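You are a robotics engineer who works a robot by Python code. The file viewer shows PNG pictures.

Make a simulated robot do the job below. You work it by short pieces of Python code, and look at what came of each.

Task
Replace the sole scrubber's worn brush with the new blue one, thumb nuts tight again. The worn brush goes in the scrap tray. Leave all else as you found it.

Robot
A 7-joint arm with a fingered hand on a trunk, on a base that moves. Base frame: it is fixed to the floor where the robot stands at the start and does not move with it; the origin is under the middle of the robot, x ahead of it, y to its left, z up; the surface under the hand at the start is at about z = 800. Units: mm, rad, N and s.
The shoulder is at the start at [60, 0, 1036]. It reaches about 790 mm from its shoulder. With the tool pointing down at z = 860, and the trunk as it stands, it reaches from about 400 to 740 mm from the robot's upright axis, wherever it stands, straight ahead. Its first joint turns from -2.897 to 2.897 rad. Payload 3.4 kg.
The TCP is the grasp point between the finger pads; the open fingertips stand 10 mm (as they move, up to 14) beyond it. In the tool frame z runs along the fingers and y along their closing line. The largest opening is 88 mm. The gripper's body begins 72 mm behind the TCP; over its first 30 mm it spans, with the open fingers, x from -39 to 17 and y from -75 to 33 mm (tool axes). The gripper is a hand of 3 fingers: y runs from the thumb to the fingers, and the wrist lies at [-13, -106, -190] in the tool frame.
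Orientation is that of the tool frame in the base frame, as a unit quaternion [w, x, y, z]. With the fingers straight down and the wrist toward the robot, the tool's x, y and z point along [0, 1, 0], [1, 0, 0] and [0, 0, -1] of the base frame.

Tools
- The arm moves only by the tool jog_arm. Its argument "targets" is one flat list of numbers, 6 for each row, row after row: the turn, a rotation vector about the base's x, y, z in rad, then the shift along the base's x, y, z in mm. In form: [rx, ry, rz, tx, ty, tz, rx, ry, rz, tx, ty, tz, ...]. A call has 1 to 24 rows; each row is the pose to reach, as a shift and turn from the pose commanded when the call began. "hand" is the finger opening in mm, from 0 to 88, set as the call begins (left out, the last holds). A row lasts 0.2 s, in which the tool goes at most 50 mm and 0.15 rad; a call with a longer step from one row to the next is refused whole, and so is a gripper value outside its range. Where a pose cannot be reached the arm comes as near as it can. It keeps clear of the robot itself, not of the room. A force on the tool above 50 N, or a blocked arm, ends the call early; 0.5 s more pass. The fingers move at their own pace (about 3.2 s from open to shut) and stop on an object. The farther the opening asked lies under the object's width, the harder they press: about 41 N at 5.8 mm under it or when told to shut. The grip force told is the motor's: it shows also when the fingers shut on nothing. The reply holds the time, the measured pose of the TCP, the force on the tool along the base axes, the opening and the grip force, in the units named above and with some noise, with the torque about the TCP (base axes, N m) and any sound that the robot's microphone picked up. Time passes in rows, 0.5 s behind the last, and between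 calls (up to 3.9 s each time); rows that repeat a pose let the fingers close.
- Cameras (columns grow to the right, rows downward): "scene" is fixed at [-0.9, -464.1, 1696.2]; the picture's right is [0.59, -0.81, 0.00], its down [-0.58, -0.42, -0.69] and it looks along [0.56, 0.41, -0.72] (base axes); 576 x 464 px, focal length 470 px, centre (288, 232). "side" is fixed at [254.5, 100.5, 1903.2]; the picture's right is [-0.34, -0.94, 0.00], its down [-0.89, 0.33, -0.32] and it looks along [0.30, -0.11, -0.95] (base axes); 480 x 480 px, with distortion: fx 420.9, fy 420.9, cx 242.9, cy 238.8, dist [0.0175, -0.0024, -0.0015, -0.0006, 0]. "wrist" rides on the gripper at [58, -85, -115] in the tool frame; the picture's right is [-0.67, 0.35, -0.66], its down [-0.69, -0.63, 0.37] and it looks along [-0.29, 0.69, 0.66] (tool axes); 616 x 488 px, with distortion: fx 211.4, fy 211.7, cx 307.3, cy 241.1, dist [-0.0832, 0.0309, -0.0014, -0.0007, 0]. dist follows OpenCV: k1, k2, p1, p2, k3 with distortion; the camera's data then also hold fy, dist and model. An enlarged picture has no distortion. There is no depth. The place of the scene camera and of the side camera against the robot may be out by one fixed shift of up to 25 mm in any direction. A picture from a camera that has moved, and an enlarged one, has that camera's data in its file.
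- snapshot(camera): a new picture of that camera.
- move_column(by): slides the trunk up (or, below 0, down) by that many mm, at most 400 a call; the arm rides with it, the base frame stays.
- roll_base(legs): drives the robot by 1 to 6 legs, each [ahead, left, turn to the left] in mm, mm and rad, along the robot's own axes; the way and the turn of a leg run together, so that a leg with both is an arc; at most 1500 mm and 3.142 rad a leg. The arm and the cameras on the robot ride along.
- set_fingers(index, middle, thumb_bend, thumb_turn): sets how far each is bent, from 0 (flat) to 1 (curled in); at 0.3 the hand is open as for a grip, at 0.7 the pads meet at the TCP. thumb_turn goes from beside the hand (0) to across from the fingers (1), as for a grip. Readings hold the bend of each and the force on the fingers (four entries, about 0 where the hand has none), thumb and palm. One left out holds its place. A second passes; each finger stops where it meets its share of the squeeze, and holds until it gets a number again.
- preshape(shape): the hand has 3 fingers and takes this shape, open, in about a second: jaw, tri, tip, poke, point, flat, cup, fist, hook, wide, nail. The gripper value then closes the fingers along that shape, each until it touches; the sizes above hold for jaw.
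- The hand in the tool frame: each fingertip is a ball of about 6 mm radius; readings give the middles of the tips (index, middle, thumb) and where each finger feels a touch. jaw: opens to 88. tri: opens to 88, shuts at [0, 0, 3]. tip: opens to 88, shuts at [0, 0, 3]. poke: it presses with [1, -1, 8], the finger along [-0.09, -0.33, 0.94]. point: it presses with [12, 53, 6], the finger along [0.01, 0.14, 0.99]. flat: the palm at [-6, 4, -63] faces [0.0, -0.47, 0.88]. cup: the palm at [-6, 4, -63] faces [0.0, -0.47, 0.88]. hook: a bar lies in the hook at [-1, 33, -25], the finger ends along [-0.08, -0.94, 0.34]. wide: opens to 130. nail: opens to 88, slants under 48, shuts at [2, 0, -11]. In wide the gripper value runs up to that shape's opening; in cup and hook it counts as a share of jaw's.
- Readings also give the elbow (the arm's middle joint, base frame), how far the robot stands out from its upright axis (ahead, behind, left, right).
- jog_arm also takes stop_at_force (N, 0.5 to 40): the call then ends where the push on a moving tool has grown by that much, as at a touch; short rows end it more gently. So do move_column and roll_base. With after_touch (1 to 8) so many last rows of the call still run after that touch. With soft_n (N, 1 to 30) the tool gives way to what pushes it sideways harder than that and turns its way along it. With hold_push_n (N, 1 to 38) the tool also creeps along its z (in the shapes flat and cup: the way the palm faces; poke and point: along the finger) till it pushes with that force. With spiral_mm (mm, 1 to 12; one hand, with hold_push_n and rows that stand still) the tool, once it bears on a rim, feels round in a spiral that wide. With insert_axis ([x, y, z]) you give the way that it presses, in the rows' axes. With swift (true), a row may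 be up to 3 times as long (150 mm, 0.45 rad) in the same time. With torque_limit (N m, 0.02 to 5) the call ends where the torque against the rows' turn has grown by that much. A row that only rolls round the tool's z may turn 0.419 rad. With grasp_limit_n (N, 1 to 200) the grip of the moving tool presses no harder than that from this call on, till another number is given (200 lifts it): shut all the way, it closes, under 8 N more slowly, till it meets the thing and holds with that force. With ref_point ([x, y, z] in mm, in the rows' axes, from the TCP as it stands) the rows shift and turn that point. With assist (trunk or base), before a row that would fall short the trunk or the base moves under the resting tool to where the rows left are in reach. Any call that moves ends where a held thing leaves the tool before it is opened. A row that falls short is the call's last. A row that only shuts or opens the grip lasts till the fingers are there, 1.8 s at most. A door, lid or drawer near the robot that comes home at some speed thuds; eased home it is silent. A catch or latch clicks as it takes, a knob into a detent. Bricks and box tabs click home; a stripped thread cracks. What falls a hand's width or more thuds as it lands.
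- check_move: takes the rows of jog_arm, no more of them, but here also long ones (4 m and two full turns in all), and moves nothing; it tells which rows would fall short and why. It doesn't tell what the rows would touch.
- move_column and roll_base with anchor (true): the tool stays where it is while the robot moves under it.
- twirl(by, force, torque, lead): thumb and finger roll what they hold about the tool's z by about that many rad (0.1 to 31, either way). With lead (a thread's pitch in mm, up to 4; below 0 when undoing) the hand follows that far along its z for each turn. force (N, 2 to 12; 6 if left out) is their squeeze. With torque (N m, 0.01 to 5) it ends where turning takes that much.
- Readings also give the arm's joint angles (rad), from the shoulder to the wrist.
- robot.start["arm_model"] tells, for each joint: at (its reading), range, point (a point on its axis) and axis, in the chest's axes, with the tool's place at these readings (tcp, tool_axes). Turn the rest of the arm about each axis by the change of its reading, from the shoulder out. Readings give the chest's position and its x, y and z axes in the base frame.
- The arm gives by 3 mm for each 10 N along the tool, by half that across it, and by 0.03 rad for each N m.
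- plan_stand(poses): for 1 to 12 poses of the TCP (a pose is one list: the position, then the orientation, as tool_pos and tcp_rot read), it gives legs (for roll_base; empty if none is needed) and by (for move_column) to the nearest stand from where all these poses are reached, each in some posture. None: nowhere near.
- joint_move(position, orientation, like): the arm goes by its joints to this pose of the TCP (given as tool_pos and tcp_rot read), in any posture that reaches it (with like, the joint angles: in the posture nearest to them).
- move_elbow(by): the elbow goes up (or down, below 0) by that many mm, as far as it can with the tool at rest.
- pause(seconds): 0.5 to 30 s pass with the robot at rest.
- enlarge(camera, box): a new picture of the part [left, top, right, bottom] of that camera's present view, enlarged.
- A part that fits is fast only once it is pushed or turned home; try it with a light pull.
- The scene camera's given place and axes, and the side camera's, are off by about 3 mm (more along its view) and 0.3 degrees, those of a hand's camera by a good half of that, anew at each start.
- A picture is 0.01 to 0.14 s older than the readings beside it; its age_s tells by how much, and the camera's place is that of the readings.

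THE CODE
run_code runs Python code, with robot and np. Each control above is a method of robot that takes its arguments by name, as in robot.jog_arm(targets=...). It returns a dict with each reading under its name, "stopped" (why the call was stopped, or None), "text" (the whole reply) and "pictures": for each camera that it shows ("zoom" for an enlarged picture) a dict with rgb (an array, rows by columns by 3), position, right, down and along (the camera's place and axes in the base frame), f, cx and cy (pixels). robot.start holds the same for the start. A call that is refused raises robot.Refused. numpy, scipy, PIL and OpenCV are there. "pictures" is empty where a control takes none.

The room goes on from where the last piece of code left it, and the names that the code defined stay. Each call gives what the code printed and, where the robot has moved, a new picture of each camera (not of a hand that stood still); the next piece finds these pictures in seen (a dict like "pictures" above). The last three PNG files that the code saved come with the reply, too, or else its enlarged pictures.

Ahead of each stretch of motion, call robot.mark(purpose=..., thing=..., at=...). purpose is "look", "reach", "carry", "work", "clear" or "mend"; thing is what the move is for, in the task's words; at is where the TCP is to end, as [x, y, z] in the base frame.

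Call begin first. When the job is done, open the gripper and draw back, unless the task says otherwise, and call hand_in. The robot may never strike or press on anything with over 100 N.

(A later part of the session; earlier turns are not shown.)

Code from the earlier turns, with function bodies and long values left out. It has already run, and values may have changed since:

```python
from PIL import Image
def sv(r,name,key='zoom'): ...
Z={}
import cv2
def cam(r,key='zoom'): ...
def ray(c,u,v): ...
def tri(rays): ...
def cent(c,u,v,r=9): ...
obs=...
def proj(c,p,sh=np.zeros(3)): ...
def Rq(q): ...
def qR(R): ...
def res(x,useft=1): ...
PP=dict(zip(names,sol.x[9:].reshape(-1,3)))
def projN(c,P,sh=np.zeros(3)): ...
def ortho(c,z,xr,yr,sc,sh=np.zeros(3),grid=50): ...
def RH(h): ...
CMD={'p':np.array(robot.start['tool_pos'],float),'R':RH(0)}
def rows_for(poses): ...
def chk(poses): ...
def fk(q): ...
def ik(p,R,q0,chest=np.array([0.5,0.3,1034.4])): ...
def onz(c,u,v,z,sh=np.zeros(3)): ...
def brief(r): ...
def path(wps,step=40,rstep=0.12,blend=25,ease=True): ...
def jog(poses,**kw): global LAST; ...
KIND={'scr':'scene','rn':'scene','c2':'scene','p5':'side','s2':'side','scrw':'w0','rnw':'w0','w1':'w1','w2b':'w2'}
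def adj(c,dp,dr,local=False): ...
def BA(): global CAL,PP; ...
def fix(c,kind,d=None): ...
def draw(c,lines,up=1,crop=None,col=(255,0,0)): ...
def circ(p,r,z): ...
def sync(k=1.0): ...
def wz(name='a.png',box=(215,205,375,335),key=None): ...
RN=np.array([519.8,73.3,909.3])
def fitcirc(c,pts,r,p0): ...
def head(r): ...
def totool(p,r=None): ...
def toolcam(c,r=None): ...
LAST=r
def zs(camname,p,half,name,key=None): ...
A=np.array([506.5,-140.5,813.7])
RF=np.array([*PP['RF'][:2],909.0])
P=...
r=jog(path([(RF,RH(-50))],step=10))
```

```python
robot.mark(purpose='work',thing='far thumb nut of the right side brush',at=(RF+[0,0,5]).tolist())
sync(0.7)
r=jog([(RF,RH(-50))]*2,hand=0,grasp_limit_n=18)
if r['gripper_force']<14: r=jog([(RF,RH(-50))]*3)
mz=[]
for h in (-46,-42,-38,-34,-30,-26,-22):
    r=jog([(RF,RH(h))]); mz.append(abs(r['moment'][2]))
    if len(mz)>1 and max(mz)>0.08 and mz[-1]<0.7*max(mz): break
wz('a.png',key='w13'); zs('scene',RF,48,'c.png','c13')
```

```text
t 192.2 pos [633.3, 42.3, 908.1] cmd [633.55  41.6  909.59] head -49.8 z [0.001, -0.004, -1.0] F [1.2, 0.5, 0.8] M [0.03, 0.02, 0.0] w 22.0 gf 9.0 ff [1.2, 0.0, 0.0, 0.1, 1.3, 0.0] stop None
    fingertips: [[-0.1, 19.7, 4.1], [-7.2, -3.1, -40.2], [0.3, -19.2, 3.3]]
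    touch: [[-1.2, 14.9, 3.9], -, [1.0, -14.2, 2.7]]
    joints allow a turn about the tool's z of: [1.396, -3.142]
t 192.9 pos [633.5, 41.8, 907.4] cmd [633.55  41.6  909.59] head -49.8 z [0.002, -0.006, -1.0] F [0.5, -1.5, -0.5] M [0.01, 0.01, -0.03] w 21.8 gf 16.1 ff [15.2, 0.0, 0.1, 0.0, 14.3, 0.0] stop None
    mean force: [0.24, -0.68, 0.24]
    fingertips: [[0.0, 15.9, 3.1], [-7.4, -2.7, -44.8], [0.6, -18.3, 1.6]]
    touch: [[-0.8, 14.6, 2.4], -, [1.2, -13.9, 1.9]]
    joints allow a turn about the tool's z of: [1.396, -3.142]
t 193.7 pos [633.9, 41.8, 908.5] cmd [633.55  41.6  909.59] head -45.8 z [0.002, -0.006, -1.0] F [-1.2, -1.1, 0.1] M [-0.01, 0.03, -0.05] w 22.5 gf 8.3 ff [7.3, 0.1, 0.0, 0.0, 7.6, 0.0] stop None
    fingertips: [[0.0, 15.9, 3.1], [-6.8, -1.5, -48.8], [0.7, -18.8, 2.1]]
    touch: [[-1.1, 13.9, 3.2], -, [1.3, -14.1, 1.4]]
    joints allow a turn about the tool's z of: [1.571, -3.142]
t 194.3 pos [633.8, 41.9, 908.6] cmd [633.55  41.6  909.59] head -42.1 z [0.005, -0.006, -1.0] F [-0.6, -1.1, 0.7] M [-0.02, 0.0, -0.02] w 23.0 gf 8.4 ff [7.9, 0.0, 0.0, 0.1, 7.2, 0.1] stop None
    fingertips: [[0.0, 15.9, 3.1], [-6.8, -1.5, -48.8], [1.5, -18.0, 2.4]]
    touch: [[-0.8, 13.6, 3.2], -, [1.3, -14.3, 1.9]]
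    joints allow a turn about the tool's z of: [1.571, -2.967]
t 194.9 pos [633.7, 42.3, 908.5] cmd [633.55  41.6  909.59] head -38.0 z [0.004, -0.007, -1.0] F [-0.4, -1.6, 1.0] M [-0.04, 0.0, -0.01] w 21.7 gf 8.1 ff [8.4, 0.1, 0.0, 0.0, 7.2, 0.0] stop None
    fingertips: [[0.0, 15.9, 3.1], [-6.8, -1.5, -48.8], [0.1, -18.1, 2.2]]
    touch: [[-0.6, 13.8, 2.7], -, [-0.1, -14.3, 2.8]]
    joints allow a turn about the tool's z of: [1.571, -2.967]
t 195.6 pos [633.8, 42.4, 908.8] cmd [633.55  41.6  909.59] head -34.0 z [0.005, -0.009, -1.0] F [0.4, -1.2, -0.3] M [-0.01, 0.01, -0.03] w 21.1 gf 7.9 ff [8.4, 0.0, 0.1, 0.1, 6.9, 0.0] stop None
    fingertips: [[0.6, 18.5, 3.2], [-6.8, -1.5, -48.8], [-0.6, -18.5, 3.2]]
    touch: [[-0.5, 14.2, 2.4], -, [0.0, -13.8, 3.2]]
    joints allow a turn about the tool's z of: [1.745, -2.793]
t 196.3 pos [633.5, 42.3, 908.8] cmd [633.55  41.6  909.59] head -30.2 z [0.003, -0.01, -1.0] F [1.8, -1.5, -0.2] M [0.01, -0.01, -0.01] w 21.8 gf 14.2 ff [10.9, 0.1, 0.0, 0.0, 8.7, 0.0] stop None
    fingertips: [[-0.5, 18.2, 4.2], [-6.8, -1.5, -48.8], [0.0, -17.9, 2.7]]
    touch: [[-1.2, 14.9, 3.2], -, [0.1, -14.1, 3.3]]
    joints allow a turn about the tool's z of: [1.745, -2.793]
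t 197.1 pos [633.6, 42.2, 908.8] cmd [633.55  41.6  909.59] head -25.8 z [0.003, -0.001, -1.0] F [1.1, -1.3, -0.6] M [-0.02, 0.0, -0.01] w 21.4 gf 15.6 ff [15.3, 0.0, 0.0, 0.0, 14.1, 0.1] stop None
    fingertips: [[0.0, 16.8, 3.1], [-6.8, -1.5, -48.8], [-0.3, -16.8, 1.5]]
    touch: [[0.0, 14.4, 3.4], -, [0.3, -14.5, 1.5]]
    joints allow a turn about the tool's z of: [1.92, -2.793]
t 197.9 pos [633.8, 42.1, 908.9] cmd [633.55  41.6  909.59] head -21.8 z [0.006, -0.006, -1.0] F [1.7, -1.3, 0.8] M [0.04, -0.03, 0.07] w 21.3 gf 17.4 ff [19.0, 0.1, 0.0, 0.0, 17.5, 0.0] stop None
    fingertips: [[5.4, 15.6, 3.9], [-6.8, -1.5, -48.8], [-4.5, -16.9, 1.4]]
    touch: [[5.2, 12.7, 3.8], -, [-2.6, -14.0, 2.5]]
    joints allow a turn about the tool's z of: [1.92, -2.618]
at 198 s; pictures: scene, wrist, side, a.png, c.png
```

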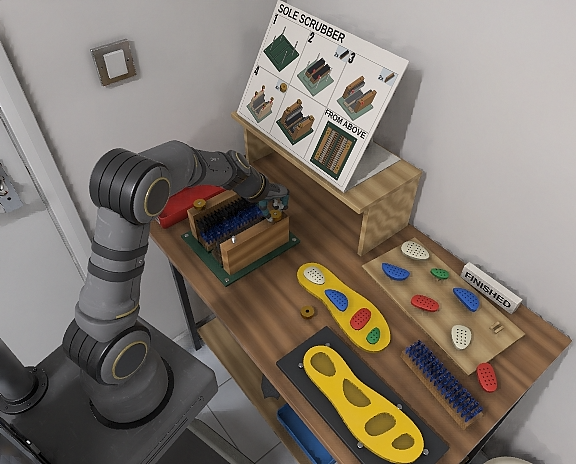

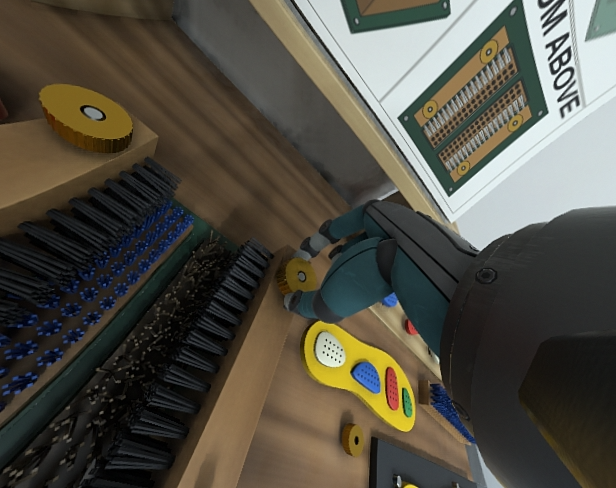

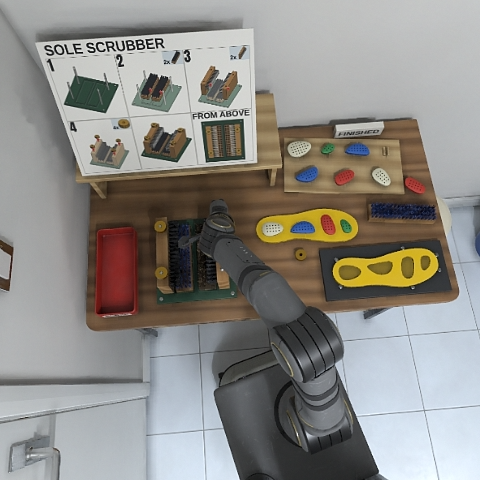

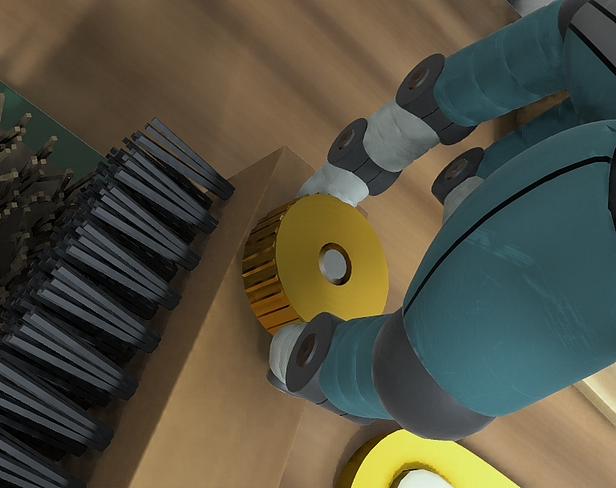

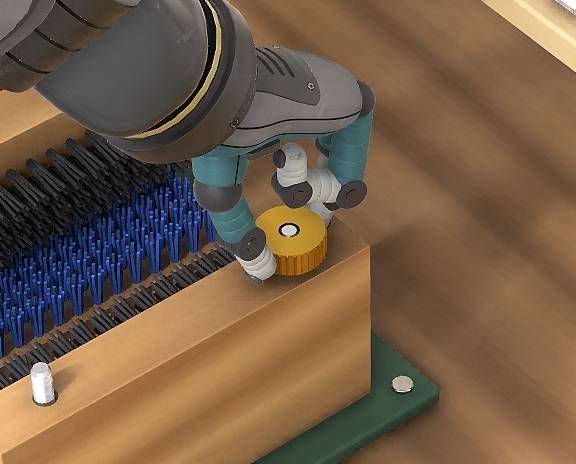

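```python
def tw(**kw):
    global LAST
    r=robot.twirl(**kw); LAST=r; CMD['p']=np.array(r['tool_pos'],float); CMD['R']=RH(head(r)); brief(r); print(r['joint angles']); return r
r=tw(by=-2.0,force=6,lead=-1.25)
wz('a.png',key='w14'); zs('scene',RF,48,'c.png','c14')
```

```text
t 207.6 pos [634.2, 43.1, 911.5] cmd [634.2  43.1 911.5] head 92.9 z [0.004, 0.0, -1.0] F [0.6, 0.0, 0.7] M [0.03, -0.03, 0.03] w 29.5 gf 0.1 ff [0.1, 0.0, 0.0, 0.0, 0.0, 0.0] stop None
    mean force: [0.05, 0.41, 0.29]
    fingertips: [[0.2, 22.5, 4.6], [-7.4, -3.9, -40.8], [-0.9, -22.8, 1.9]]
    fingers rolled: -2.007
    strokes: 2
[0.747, 1.23, 1.318, 1.178, -0.527, 1.306, -1.37]
at 208 s; pictures: scene, wrist, side, a.png, c.png
```

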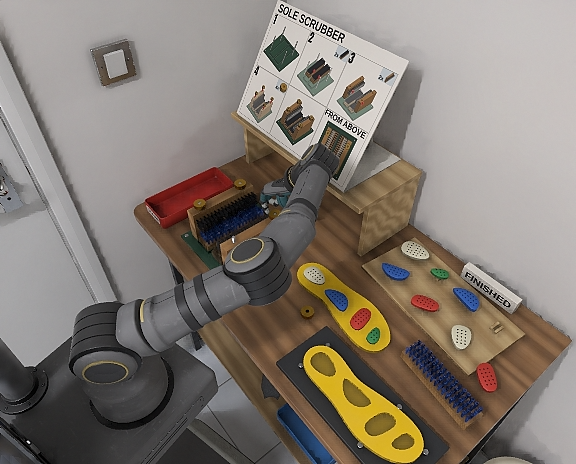

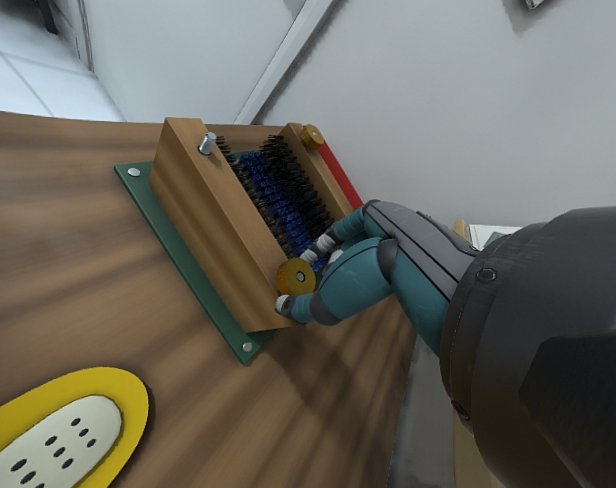

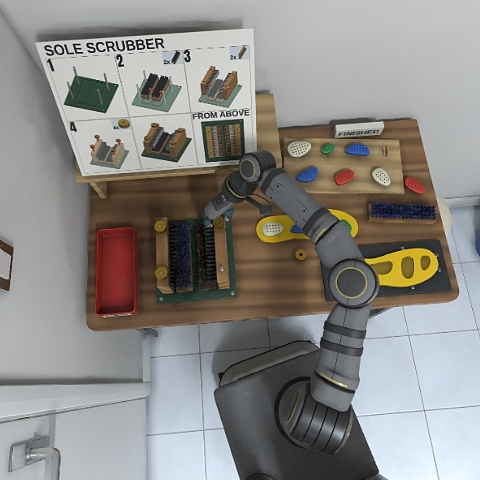

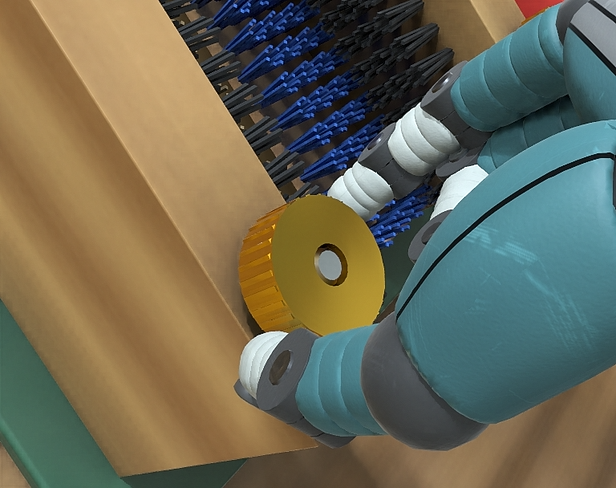

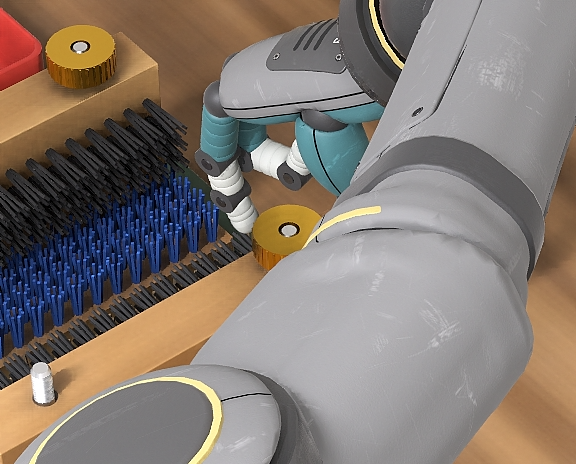

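```python
print(LAST['elbow'])
def swing(p0,p1,h0,h1,step=13):
    n=int(np.ceil(abs(h1-h0)/step)); w=np.r_[0.45,np.ones(n-1),0.45]; s=np.cumsum(w)/w.sum()
    return [(np.array(p0)+(np.array(p1)-np.array(p0))*t,RH(h0+(h1-h0)*t)) for t in s]
def hcmd():
    y=CMD['R'].apply([0,1,0]); return np.degrees(np.arctan2(y[1],y[0]))
turn=143.
CMD['p']=np.array([633.9,42.6,911.0])
def zz(): return RF+[0,0,turn/360*1.25]
P=swing(CMD['p'],zz(),hcmd(),-45)
r=jog([(CMD['p'],CMD['R'])]+P,hand=38); print(r['joint angles'],r['elbow'])
wz('b.png')
r=jog([(CMD['p'],CMD['R'])]*2,hand=0,grasp_limit_n=8)
wz('c.png')
```

```text
[350.8, -144.4, 1114.6]
t 210.9 pos [634.4, 43.6, 908.9] cmd [633.55  41.6  910.08] head -45.2 z [0.003, -0.003, -1.0] F [-0.2, 0.5, -0.2] M [-0.02, -0.01, -0.02] w 38.5 gf 0.1 ff [0.1, 0.1, 0.0, 0.0, 0.1, 0.1] stop None
    fingertips: [[-0.3, 24.6, 3.3], [-7.6, -4.3, -40.0], [-0.1, -26.7, 2.2]]
    joints allow a turn about the tool's z of: [1.571, -3.142]
[-0.239, 0.461, 0.03, 1.74, -0.859, 0.785, 1.632] [290.4, 37.9, 1254.5]
t 212.6 pos [634.4, 43.6, 908.4] cmd [633.55  41.6  910.08] head -45.2 z [0.002, -0.004, -1.0] F [0.8, 0.0, 0.3] M [0.01, -0.01, 0.02] w 25.6 gf 7.7 ff [6.6, 0.0, 0.0, 0.0, 6.3, 0.1] stop None
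    mean force: [-0.1, -0.15, -0.01]
    fingertips: [[-0.4, 17.9, 3.1], [-7.7, -2.4, -45.0], [-0.3, -17.4, 2.3]]
    touch: [[0.4, 14.3, 3.2], -, [1.4, -13.7, 1.6]]
    joints allow a turn about the tool's z of: [1.571, -3.142]
at 213 s; pictures: scene, wrist, side, b.png, c.png
```

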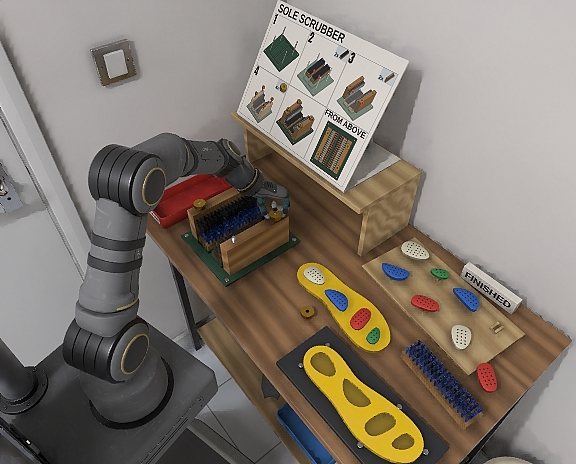

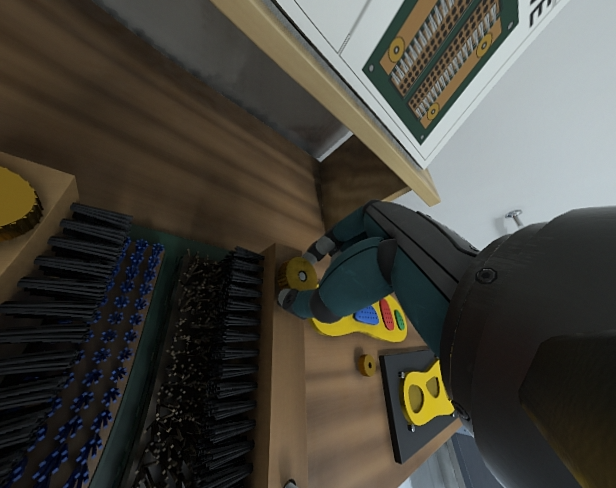

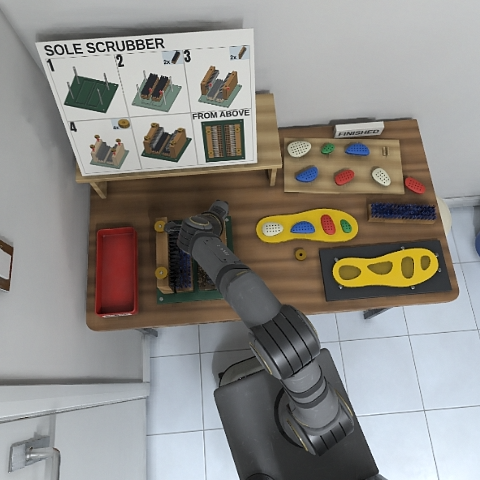

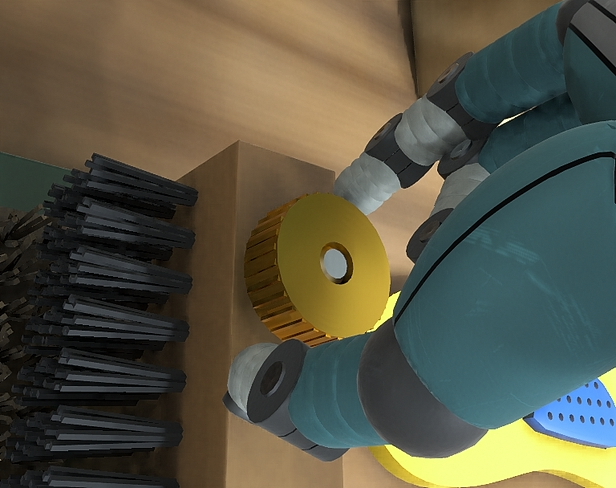

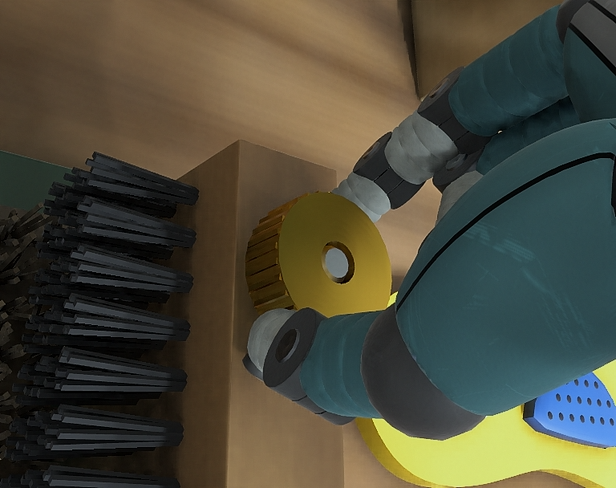

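```python
CMD['p']=CMD['p']+[0.4,1.2,-1.0]
def short(r): print('  ',r['t'],r['tool_pos'],'h %.0f'%head(r),'F',r['force'],'M',r['moment'],'gf',r['gripper_force'],'tips',r['fingertips'][0],r['fingertips'][2],'elb',r['elbow'],r['stopped'],r.get('sound'))
_brief=brief
def stroke_out():
    global turn
    turn+=140; r=jog(swing(CMD['p'],zz(),-45,95)); return r
def stroke_back():
    r=jog([(CMD['p'],CMD['R'])]+swing(CMD['p'],zz(),95,-45),hand=38)
    r=jog([(CMD['p'],CMD['R'])]*2,hand=0,grasp_limit_n=8); return r
brief=short
r=stroke_out(); wz('a.png')
for i in range(2):
    if r['stopped'] or np.linalg.norm(r['force'])>6: break
    r=stroke_back()
    if r['stopped'] or np.linalg.norm(r['force'])>6: break
    r=stroke_out()
brief=_brief
wz('b.png'); zs('scene',RF,48,'c.png','c15')
```

```text
215.5 [635.7, 42.6, 908.8] h 95 F [0.2, 2.3, -1.0] M [0.04, -0.01, -0.04] gf 8.2 tips [0.2, 18.5, 3.4] [-0.8, -16.1, 2.4] elb [349.6, -145.4, 1113.0] None None
   219.5 [634.4, 41.0, 909.9] h -45 F [-0.8, -0.5, -0.2] M [-0.02, -0.01, 0.03] gf 0.2 tips [0.2, 24.9, 3.6] [0.5, -25.1, 2.3] elb [286.4, 38.8, 1254.0] None None
   221.1 [633.2, 42.2, 910.4] h -45 F [0.9, -1.0, 0.4] M [0.03, -0.03, 0.03] gf 8.0 tips [-0.3, 18.3, 3.2] [0.1, -18.3, 2.1] elb [286.8, 36.5, 1253.7] None None
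   224.0 [635.0, 41.4, 911.4] h 95 F [2.9, 1.4, 0.0] M [0.06, 0.02, -0.03] gf 7.7 tips [-0.3, 18.6, 4.0] [-1.5, -17.1, 2.0] elb [353.8, -137.5, 1119.4] None None
   228.0 [633.5, 40.2, 911.0] h -45 F [-0.8, -0.1, 0.7] M [-0.01, -0.01, 0.01] gf 0.0 tips [-0.4, 25.0, 3.1] [-0.8, -25.0, 2.2] elb [286.6, 37.4, 1252.4] None None
   229.7 [633.4, 40.2, 911.3] h -45 F [-0.7, -0.1, 0.6] M [-0.02, -0.01, 0.03] gf 7.7 tips [0.0, 16.8, 3.1] [0.4, -18.7, 2.9] elb [284.3, 38.0, 1257.2] None None
   232.6 [634.8, 41.9, 911.6] h 95 F [3.2, 3.8, 0.2] M [0.02, -0.04, -0.05] gf 7.3 tips [-0.1, 19.5, 2.6] [-1.2, -16.9, 2.0] elb [352.5, -141.1, 1121.1] None None
at 233 s; pictures: scene, wrist, side, a.png, b.png, c.png
```

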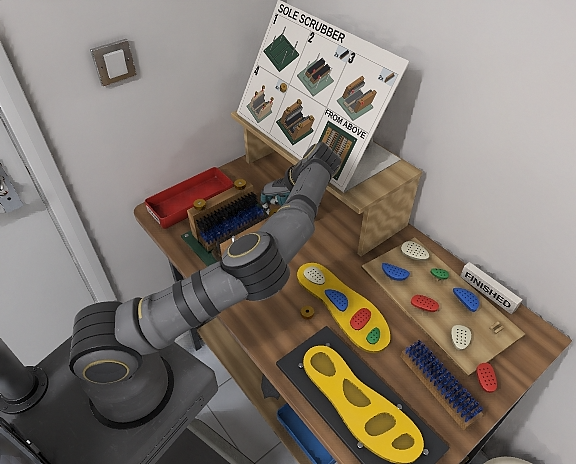

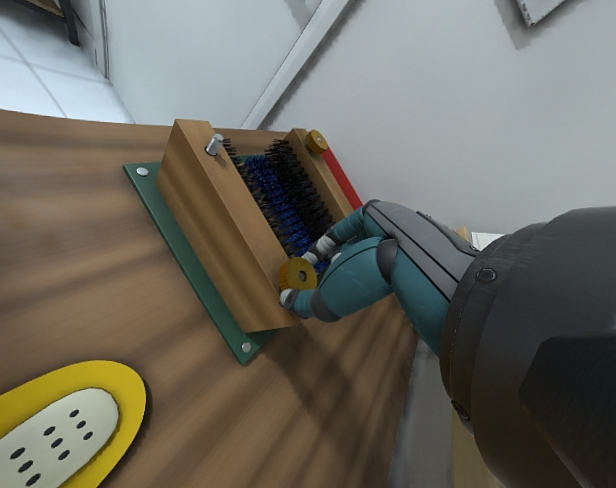

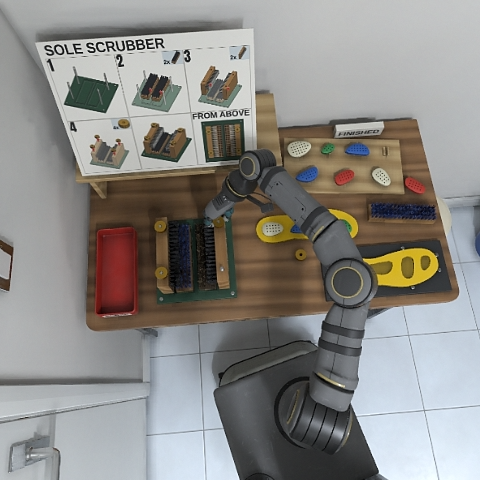

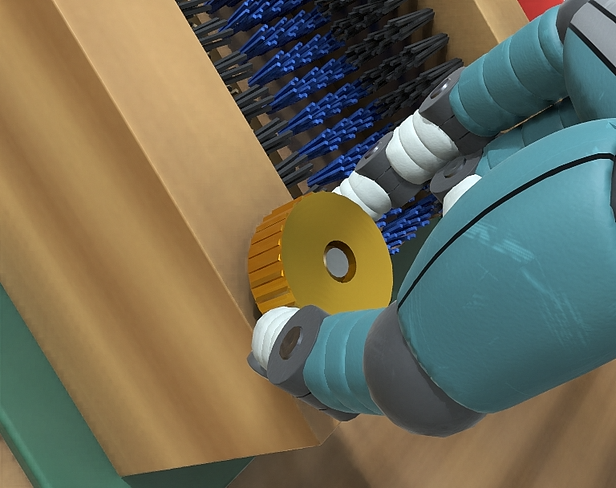

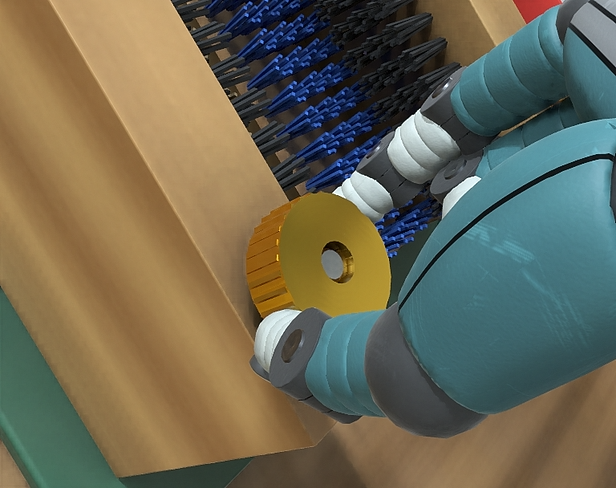

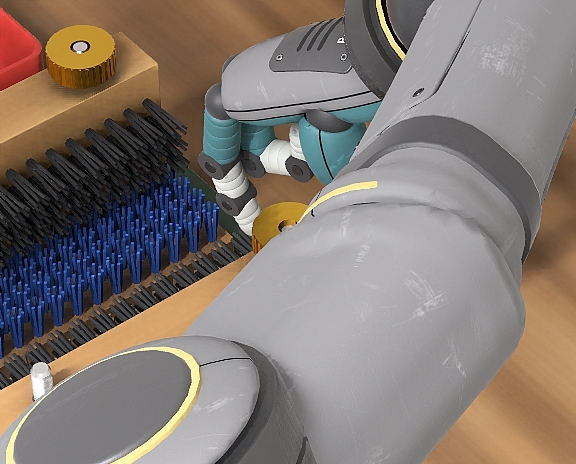

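```python
CMD['p']=CMD['p']+[-0.3,-0.6,-0.8]
brief=short; ok=True
for i in range(6):
    r=stroke_back()
    if r['stopped'] or np.linalg.norm(r['force'])>7: ok=False; break
    if i==5: zs('scene',RF,48,'a.png','c16')
    r=stroke_out()
    if r['stopped'] or np.linalg.norm(r['force'])>7: ok=False; break
brief=_brief
print(turn,ok)
if ok:
    p=CMD['p'].copy()
    r=jog([(p+[0,0,d],RH(95)) for d in (0.7,1.5,2.5,4,6,9,13,17,21,24)],stop_at_force=4)
wz('b.png'); zs('scene',RF,48,'c.png','c17')
```

```text
237.0 [633.9, 41.4, 912.4] h -45 F [-0.4, 1.1, -0.1] M [0.03, 0.0, 0.01] gf 0.1 tips [0.0, 24.9, 2.8] [0.5, -24.8, 2.9] elb [285.1, 42.9, 1255.2] None None
   238.5 [634.1, 41.1, 912.5] h -45 F [0.9, -1.3, -0.2] M [-0.06, 0.03, 0.02] gf 4.2 tips [1.0, 18.3, 4.2] [-0.5, -19.0, 3.5] elb [285.1, 42.9, 1255.2] None None
   241.4 [634.3, 41.6, 912.5] h 95 F [0.2, 3.4, 0.0] M [-0.01, 0.02, -0.03] gf 8.0 tips [-0.6, 16.4, 3.7] [-0.9, -17.7, 1.8] elb [350.1, -140.3, 1126.6] None None
   245.4 [634.5, 40.1, 913.2] h -45 F [-1.1, 1.4, -0.2] M [0.0, 0.01, 0.0] gf 0.0 tips [0.0, 24.7, 2.7] [0.1, -24.9, 1.8] elb [282.8, 48.5, 1252.3] None None
   247.0 [635.4, 41.8, 913.7] h -45 F [0.4, 1.1, 0.4] M [0.03, 0.02, 0.0] gf 8.3 tips [0.1, 16.1, 2.8] [0.2, -19.1, 3.3] elb [282.8, 48.5, 1252.3] None None
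   250.0 [635.8, 41.4, 913.9] h 95 F [1.0, 2.5, 0.8] M [0.04, 0.02, -0.03] gf 8.4 tips [-0.1, 17.7, 3.4] [-0.4, -17.3, 2.3] elb [353.2, -133.4, 1125.8] None None
   254.0 [633.8, 42.0, 914.4] h -45 F [-1.8, -0.4, -0.3] M [0.02, 0.0, -0.03] gf 0.1 tips [-0.5, 24.6, 4.6] [-0.4, -25.3, 2.0] elb [282.0, 48.4, 1256.7] None None
   255.6 [634.9, 41.4, 912.5] h -45 F [1.3, -2.4, -0.1] M [0.0, -0.04, 0.0] gf 8.6 tips [0.1, 16.9, 3.7] [-0.1, -19.2, 1.8] elb [283.1, 48.9, 1256.8] None None
   258.5 [635.1, 41.9, 913.0] h 95 F [3.4, 2.2, 2.2] M [0.04, -0.02, -0.02] gf 7.4 tips [0.0, 17.2, 3.0] [0.8, -17.4, 1.7] elb [352.0, -135.2, 1131.1] None None
   262.4 [634.4, 40.6, 914.4] h -45 F [0.5, -0.1, 0.5] M [0.01, 0.02, 0.0] gf 0.1 tips [-0.3, 25.3, 2.9] [0.1, -25.6, 2.3] elb [282.9, 56.4, 1253.5] None None
   264.0 [634.5, 40.7, 914.2] h -45 F [0.3, -0.2, -0.8] M [-0.02, 0.01, 0.03] gf 7.5 tips [0.0, 16.9, 3.0] [-0.1, -18.8, 2.4] elb [282.9, 56.4, 1253.5] None None
   266.9 [635.2, 43.3, 914.3] h 95 F [1.6, 1.2, 1.1] M [0.05, 0.0, -0.03] gf 7.9 tips [0.0, 17.5, 3.7] [0.0, -18.1, 0.9] elb [353.5, -130.8, 1131.0] None None
   270.9 [633.8, 41.9, 915.4] h -45 F [-0.3, -0.2, 0.2] M [-0.01, 0.0, 0.0] gf 0.0 tips [-0.9, 25.6, 3.9] [0.0, -23.9, 2.0] elb [282.8, 57.0, 1254.7] None None
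   272.4 [634.0, 42.3, 914.9] h -45 F [1.0, 0.2, 0.1] M [-0.01, -0.01, 0.06] gf 8.2 tips [0.0, 17.0, 3.1] [0.0, -18.9, 2.0] elb [282.8, 57.0, 1254.7] None None
   275.4 [634.2, 42.3, 915.1] h 95 F [0.7, 3.8, 0.5] M [0.08, -0.01, 0.0] gf 7.6 tips [-0.6, 18.0, 4.5] [-1.7, -16.8, 1.8] elb [352.0, -133.5, 1130.5] None None
   279.3 [633.5, 42.2, 916.2] h -45 F [-0.4, 0.8, -0.2] M [-0.03, 0.01, -0.03] gf 0.1 tips [0.3, 25.1, 4.8] [0.5, -26.3, 3.3] elb [280.3, 58.0, 1254.2] None None
   280.9 [634.2, 40.6, 914.9] h -45 F [2.8, -1.0, -0.3] M [-0.04, -0.05, 0.04] gf 8.0 tips [0.4, 16.1, 5.2] [0.0, -18.8, 2.1] elb [280.3, 58.0, 1254.2] None None
   283.8 [635.2, 42.1, 916.3] h 95 F [2.2, 5.9, 0.0] M [0.04, -0.03, 0.01] gf 7.5 tips [0.0, 17.8, 4.1] [1.5, -17.0, 1.7] elb [354.6, -129.7, 1135.2] None None
1403.0 True
t 285.4 pos [634.4, 42.2, 917.6] cmd [634.4  42.2 917.6] head 95.4 z [0.004, 0.008, -1.0] F [0.7, 3.9, 0.0] M [0.04, 0.03, 0.0] w 22.4 gf 8.1 ff [8.9, 0.0, 0.0, 0.1, 5.5, 0.0] stop stopped in row 6: the force on the tool changed by as much as was asked; the commanded pose now lies on the row's line, as far along as the tool got
    fingertips: [[0.6, 16.8, 3.9], [-7.2, -2.4, -49.1], [-1.2, -17.9, 2.7]]
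    touch: [[-1.1, 14.1, 4.5], -, [-0.7, -13.8, 2.4]]
    joints allow a turn about the tool's z of: [4.014, -0.698]
    stopped in row 6: the force on the tool changed by as much as was asked; the commanded pose now lies on the row's line, as far along as the tool got
at 285 s; pictures: scene, wrist, side, a.png, b.png, c.png
```

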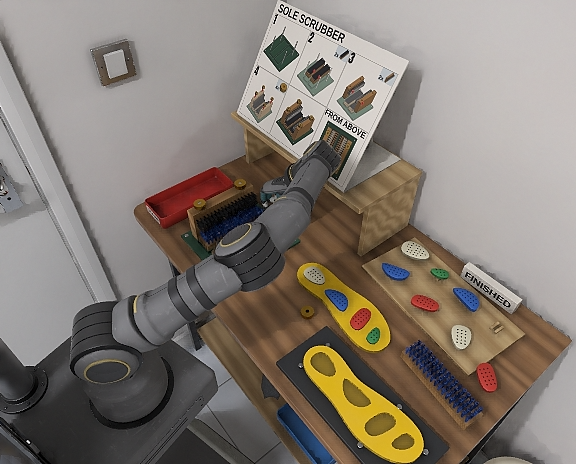

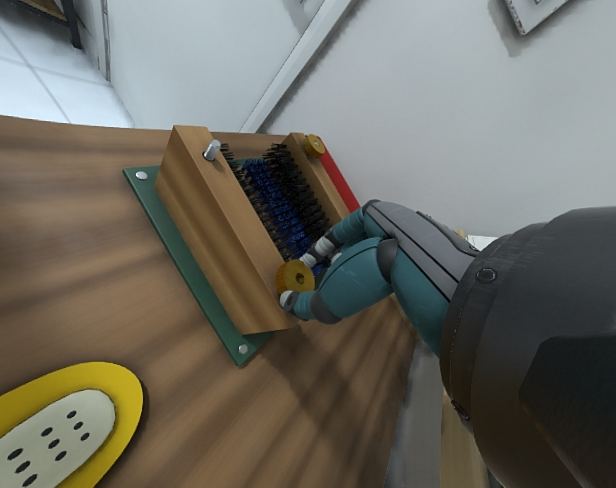

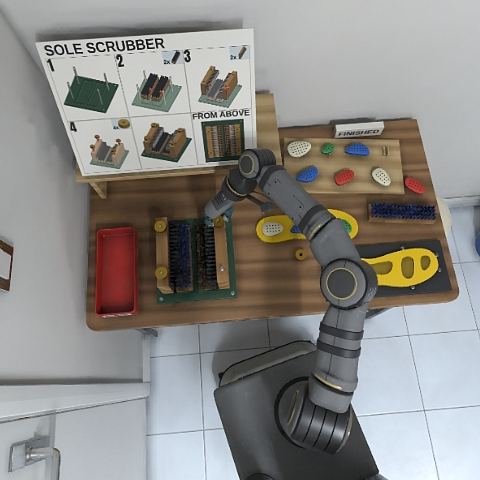

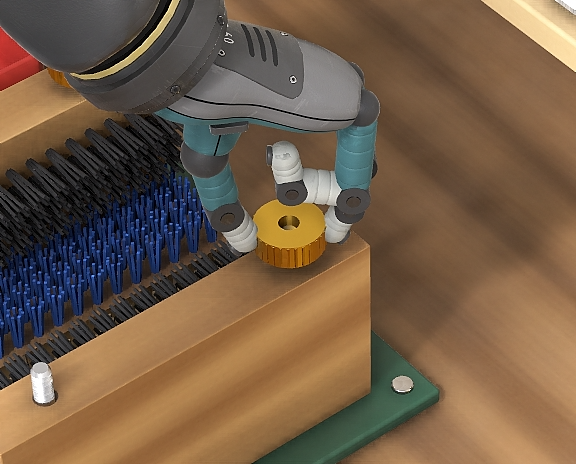

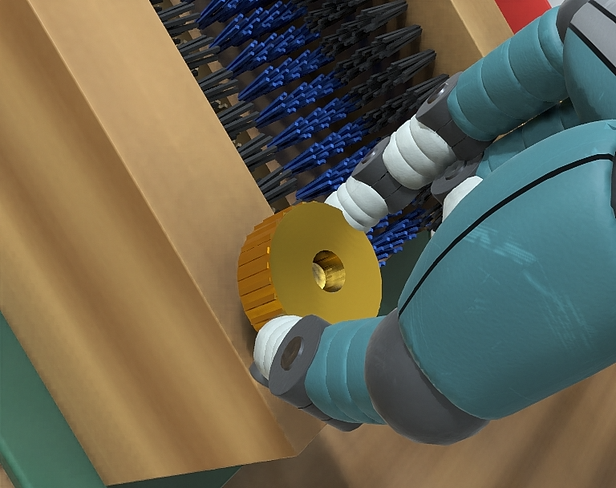

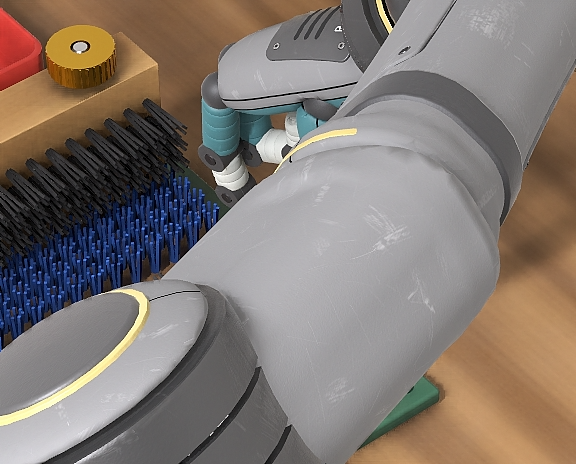

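```python
ims=[]
for k,dz in (('c12',0),('c16',4.2)):
    zt=PP['RF'][2]-0.3+dz
    ims.append(draw(fix(Z[k],'scene'),[circ(PP['RF'],15,zt),circ(PP['RF'],15,zt-10),circ(PP['RF'],4.3,zt)],4,(PP['RF'],60)))
Image.fromarray(np.hstack(ims)).save('a.png')
```

```text
at 285 s; pictures: a.png
```

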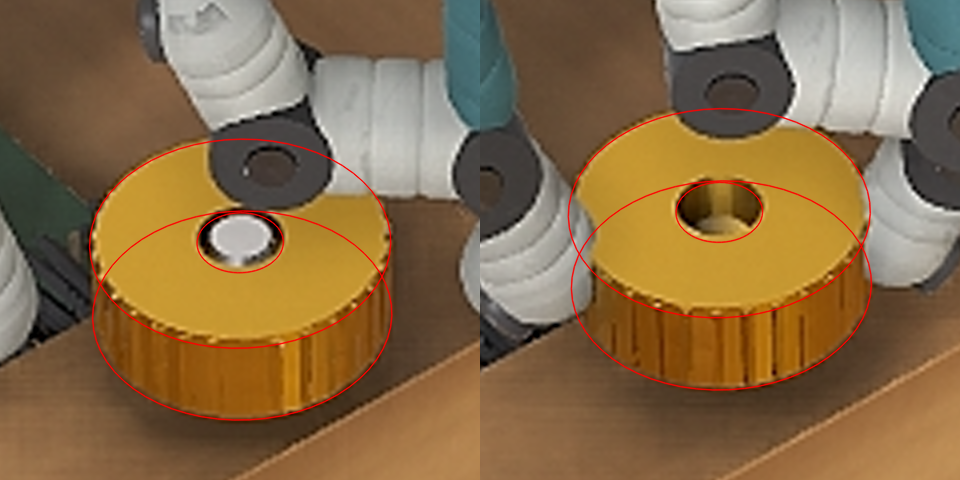

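```python
wz('b.png',key='w17')
ims=[]
for k,(u,v) in (('w4',(333,266)),('w6',(345,270)),('w17',(328,271))):
    ims.append(cv2.resize(np.asarray(cam(Z[k])['rgb'])[v-35:v+35,u-35:u+35].astype(np.uint8),None,fx=6,fy=6,interpolation=cv2.INTER_CUBIC))
Image.fromarray(np.hstack(ims)).save('a.png')
```

```text
at 285 s; pictures: b.png, a.png
```

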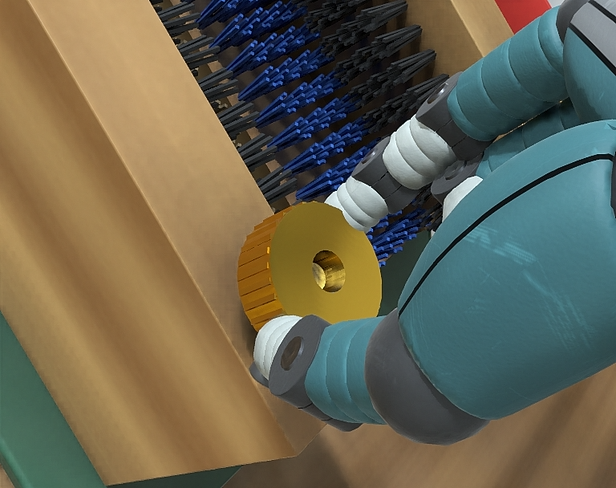

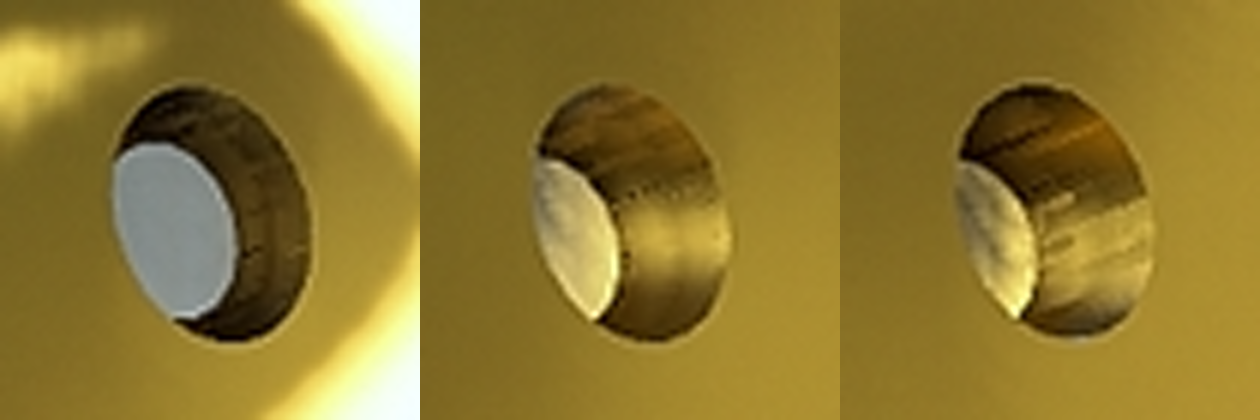

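```python
turn=1300.
r=jog([(CMD['p'],CMD['R'])]+swing(CMD['p'],zz(),95,-45),hand=38)
r=tw(by=-2.1,force=6,lead=-1.25)
wz('b.png'); zs('scene',RF,48,'c.png','c17')
```

```text
t 289.9 pos [633.4, 41.6, 914.4] cmd [633.55  41.6  914.1 ] head -45.0 z [-0.0, -0.004, -1.0] F [-0.4, 0.2, -0.6] M [-0.02, 0.0, 0.01] w 37.1 gf 0.0 ff [0.0, 0.0, 0.1, 0.1, 0.0, 0.1] stop None
    fingertips: [[0.4, 24.5, 3.4], [-7.0, -3.3, -40.3], [0.0, -25.1, 2.0]]
    joints allow a turn about the tool's z of: [1.571, -3.142]
t 300.7 pos [637.0, 41.3, 914.9] cmd [637.   41.3 914.9] head 75.6 z [0.001, -0.006, -1.0] F [0.5, 0.7, -0.8] M [0.01, 0.0, -0.01] w 31.3 gf 0.0 ff [0.0, 0.0, 0.1, 0.0, 0.1, 0.0] stop None
    mean force: [-0.03, 0.63, -0.14]
    fingertips: [[0.0, 21.0, 2.8], [-7.9, -2.8, -41.1], [-0.3, -21.7, 3.5]]
    fingers rolled: -2.094
    strokes: 2
[0.782, 0.974, 1.073, 1.377, -0.223, 1.0, -1.265]
at 301 s; pictures: scene, wrist, side, b.png, c.png
```

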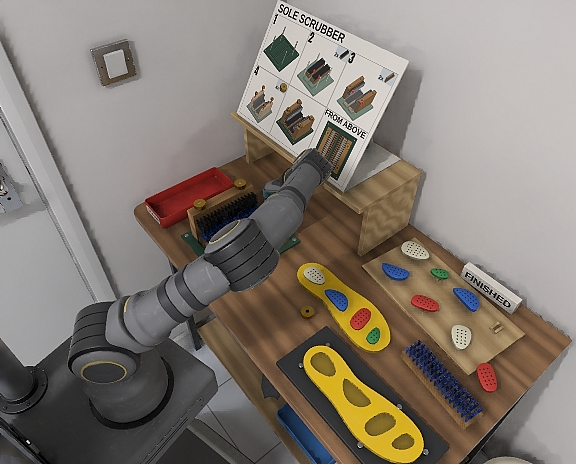

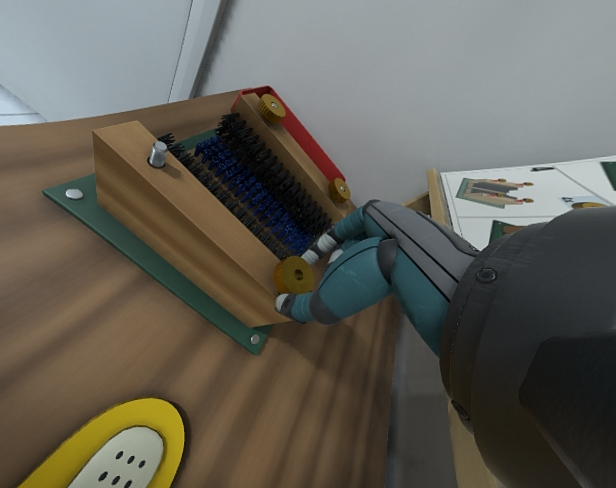

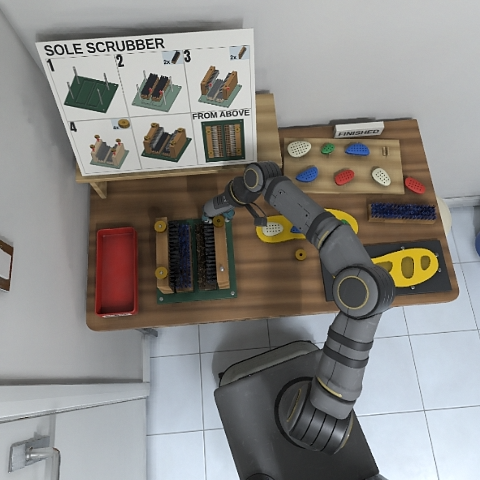

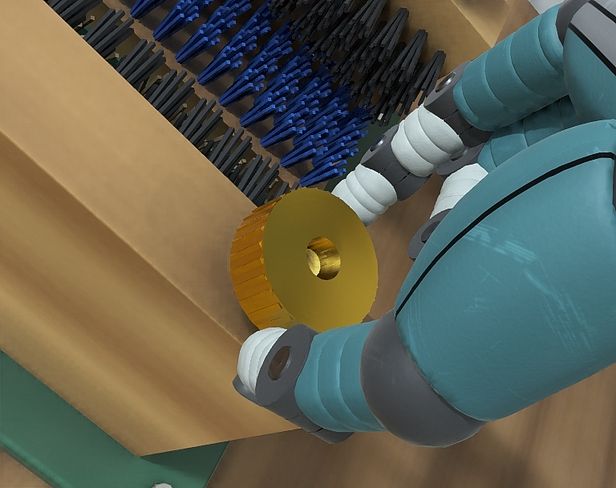

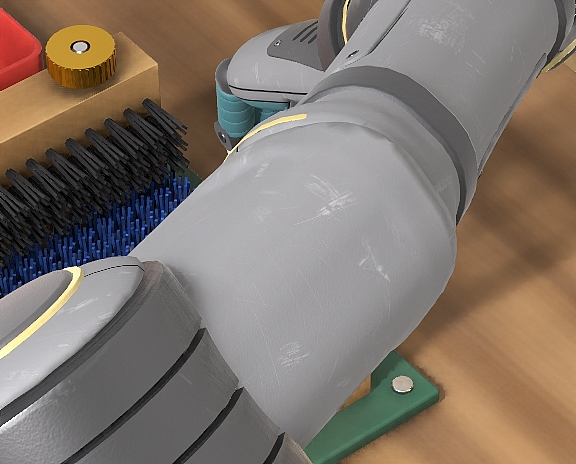

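```python
wz('b.png',key='w18')
ims=[]
for k,(u,v) in (('w6',(345,270)),('w17',(328,271)),('w18',(323,258))):
    ims.append(cv2.resize(np.asarray(cam(Z[k])['rgb'])[v-35:v+35,u-35:u+35].astype(np.uint8),None,fx=6,fy=6,interpolation=cv2.INTER_CUBIC))
Image.fromarray(np.hstack(ims)).save('a.png')
```

```text
at 301 s; pictures: b.png, a.png
```

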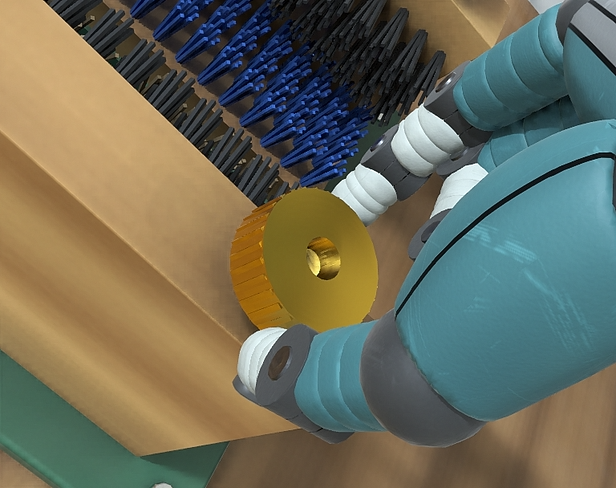

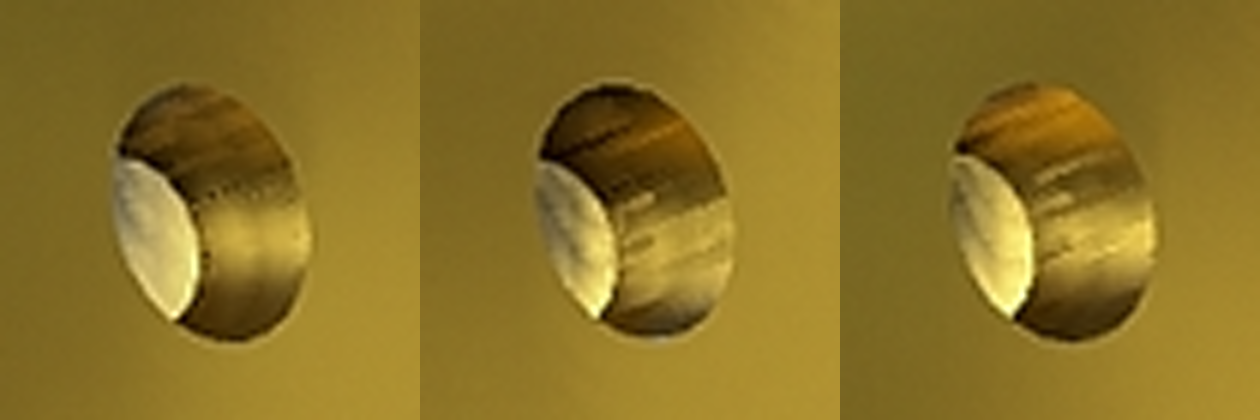

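```python
p=CMD['p']+[-1.6,2.0,-0.7]; h=hcmd()
r=jog([(p,RH(h))]*4,hand=0,grasp_limit_n=8)
wz('a.png')
if r['gripper_force']>6 and np.hypot(*r['force'][:2])<2.5:
    r=jog([(p+[0,0,d],RH(h+min(d*2,16))) for d in (1,2,3.5,5,7,10,13,17,21,24)],stop_at_force=5)
wz('b.png')
```

```text
t 302.1 pos [637.1, 43.0, 913.5] cmd [635.4  43.3 914.2] head 75.6 z [0.001, -0.006, -1.0] F [0.9, -1.9, -0.8] M [0.01, -0.01, 0.0] w 23.9 gf 8.0 ff [6.8, 0.0, 0.0, 0.1, 8.3, 0.0] stop None
    mean force: [0.04, -1.35, 0.34]
    fingertips: [[0.3, 17.8, 2.8], [-6.9, -2.5, -44.2], [-0.1, -18.6, 2.5]]
    touch: [[-0.3, 13.6, 2.6], -, [0.5, -14.5, 1.7]]
    joints allow a turn about the tool's z of: [3.665, -0.873]
t 304.5 pos [637.4, 45.3, 937.1] cmd [635.4  43.3 938.2] head 91.5 z [0.004, -0.004, -1.0] F [-0.4, -0.1, -0.9] M [0.0, -0.02, -0.01] w 24.1 gf 7.7 ff [7.5, 0.1, 0.0, 0.1, 7.3, 0.1] stop None
    fingertips: [[0.3, 17.8, 2.8], [-7.2, -2.0, -50.1], [0.2, -18.1, 2.4]]
    touch: [[-0.5, 14.1, 2.1], -, [0.3, -14.2, 1.8]]
    joints allow a turn about the tool's z of: [3.84, -0.524]
at 305 s; pictures: scene, wrist, side, a.png, b.png
```

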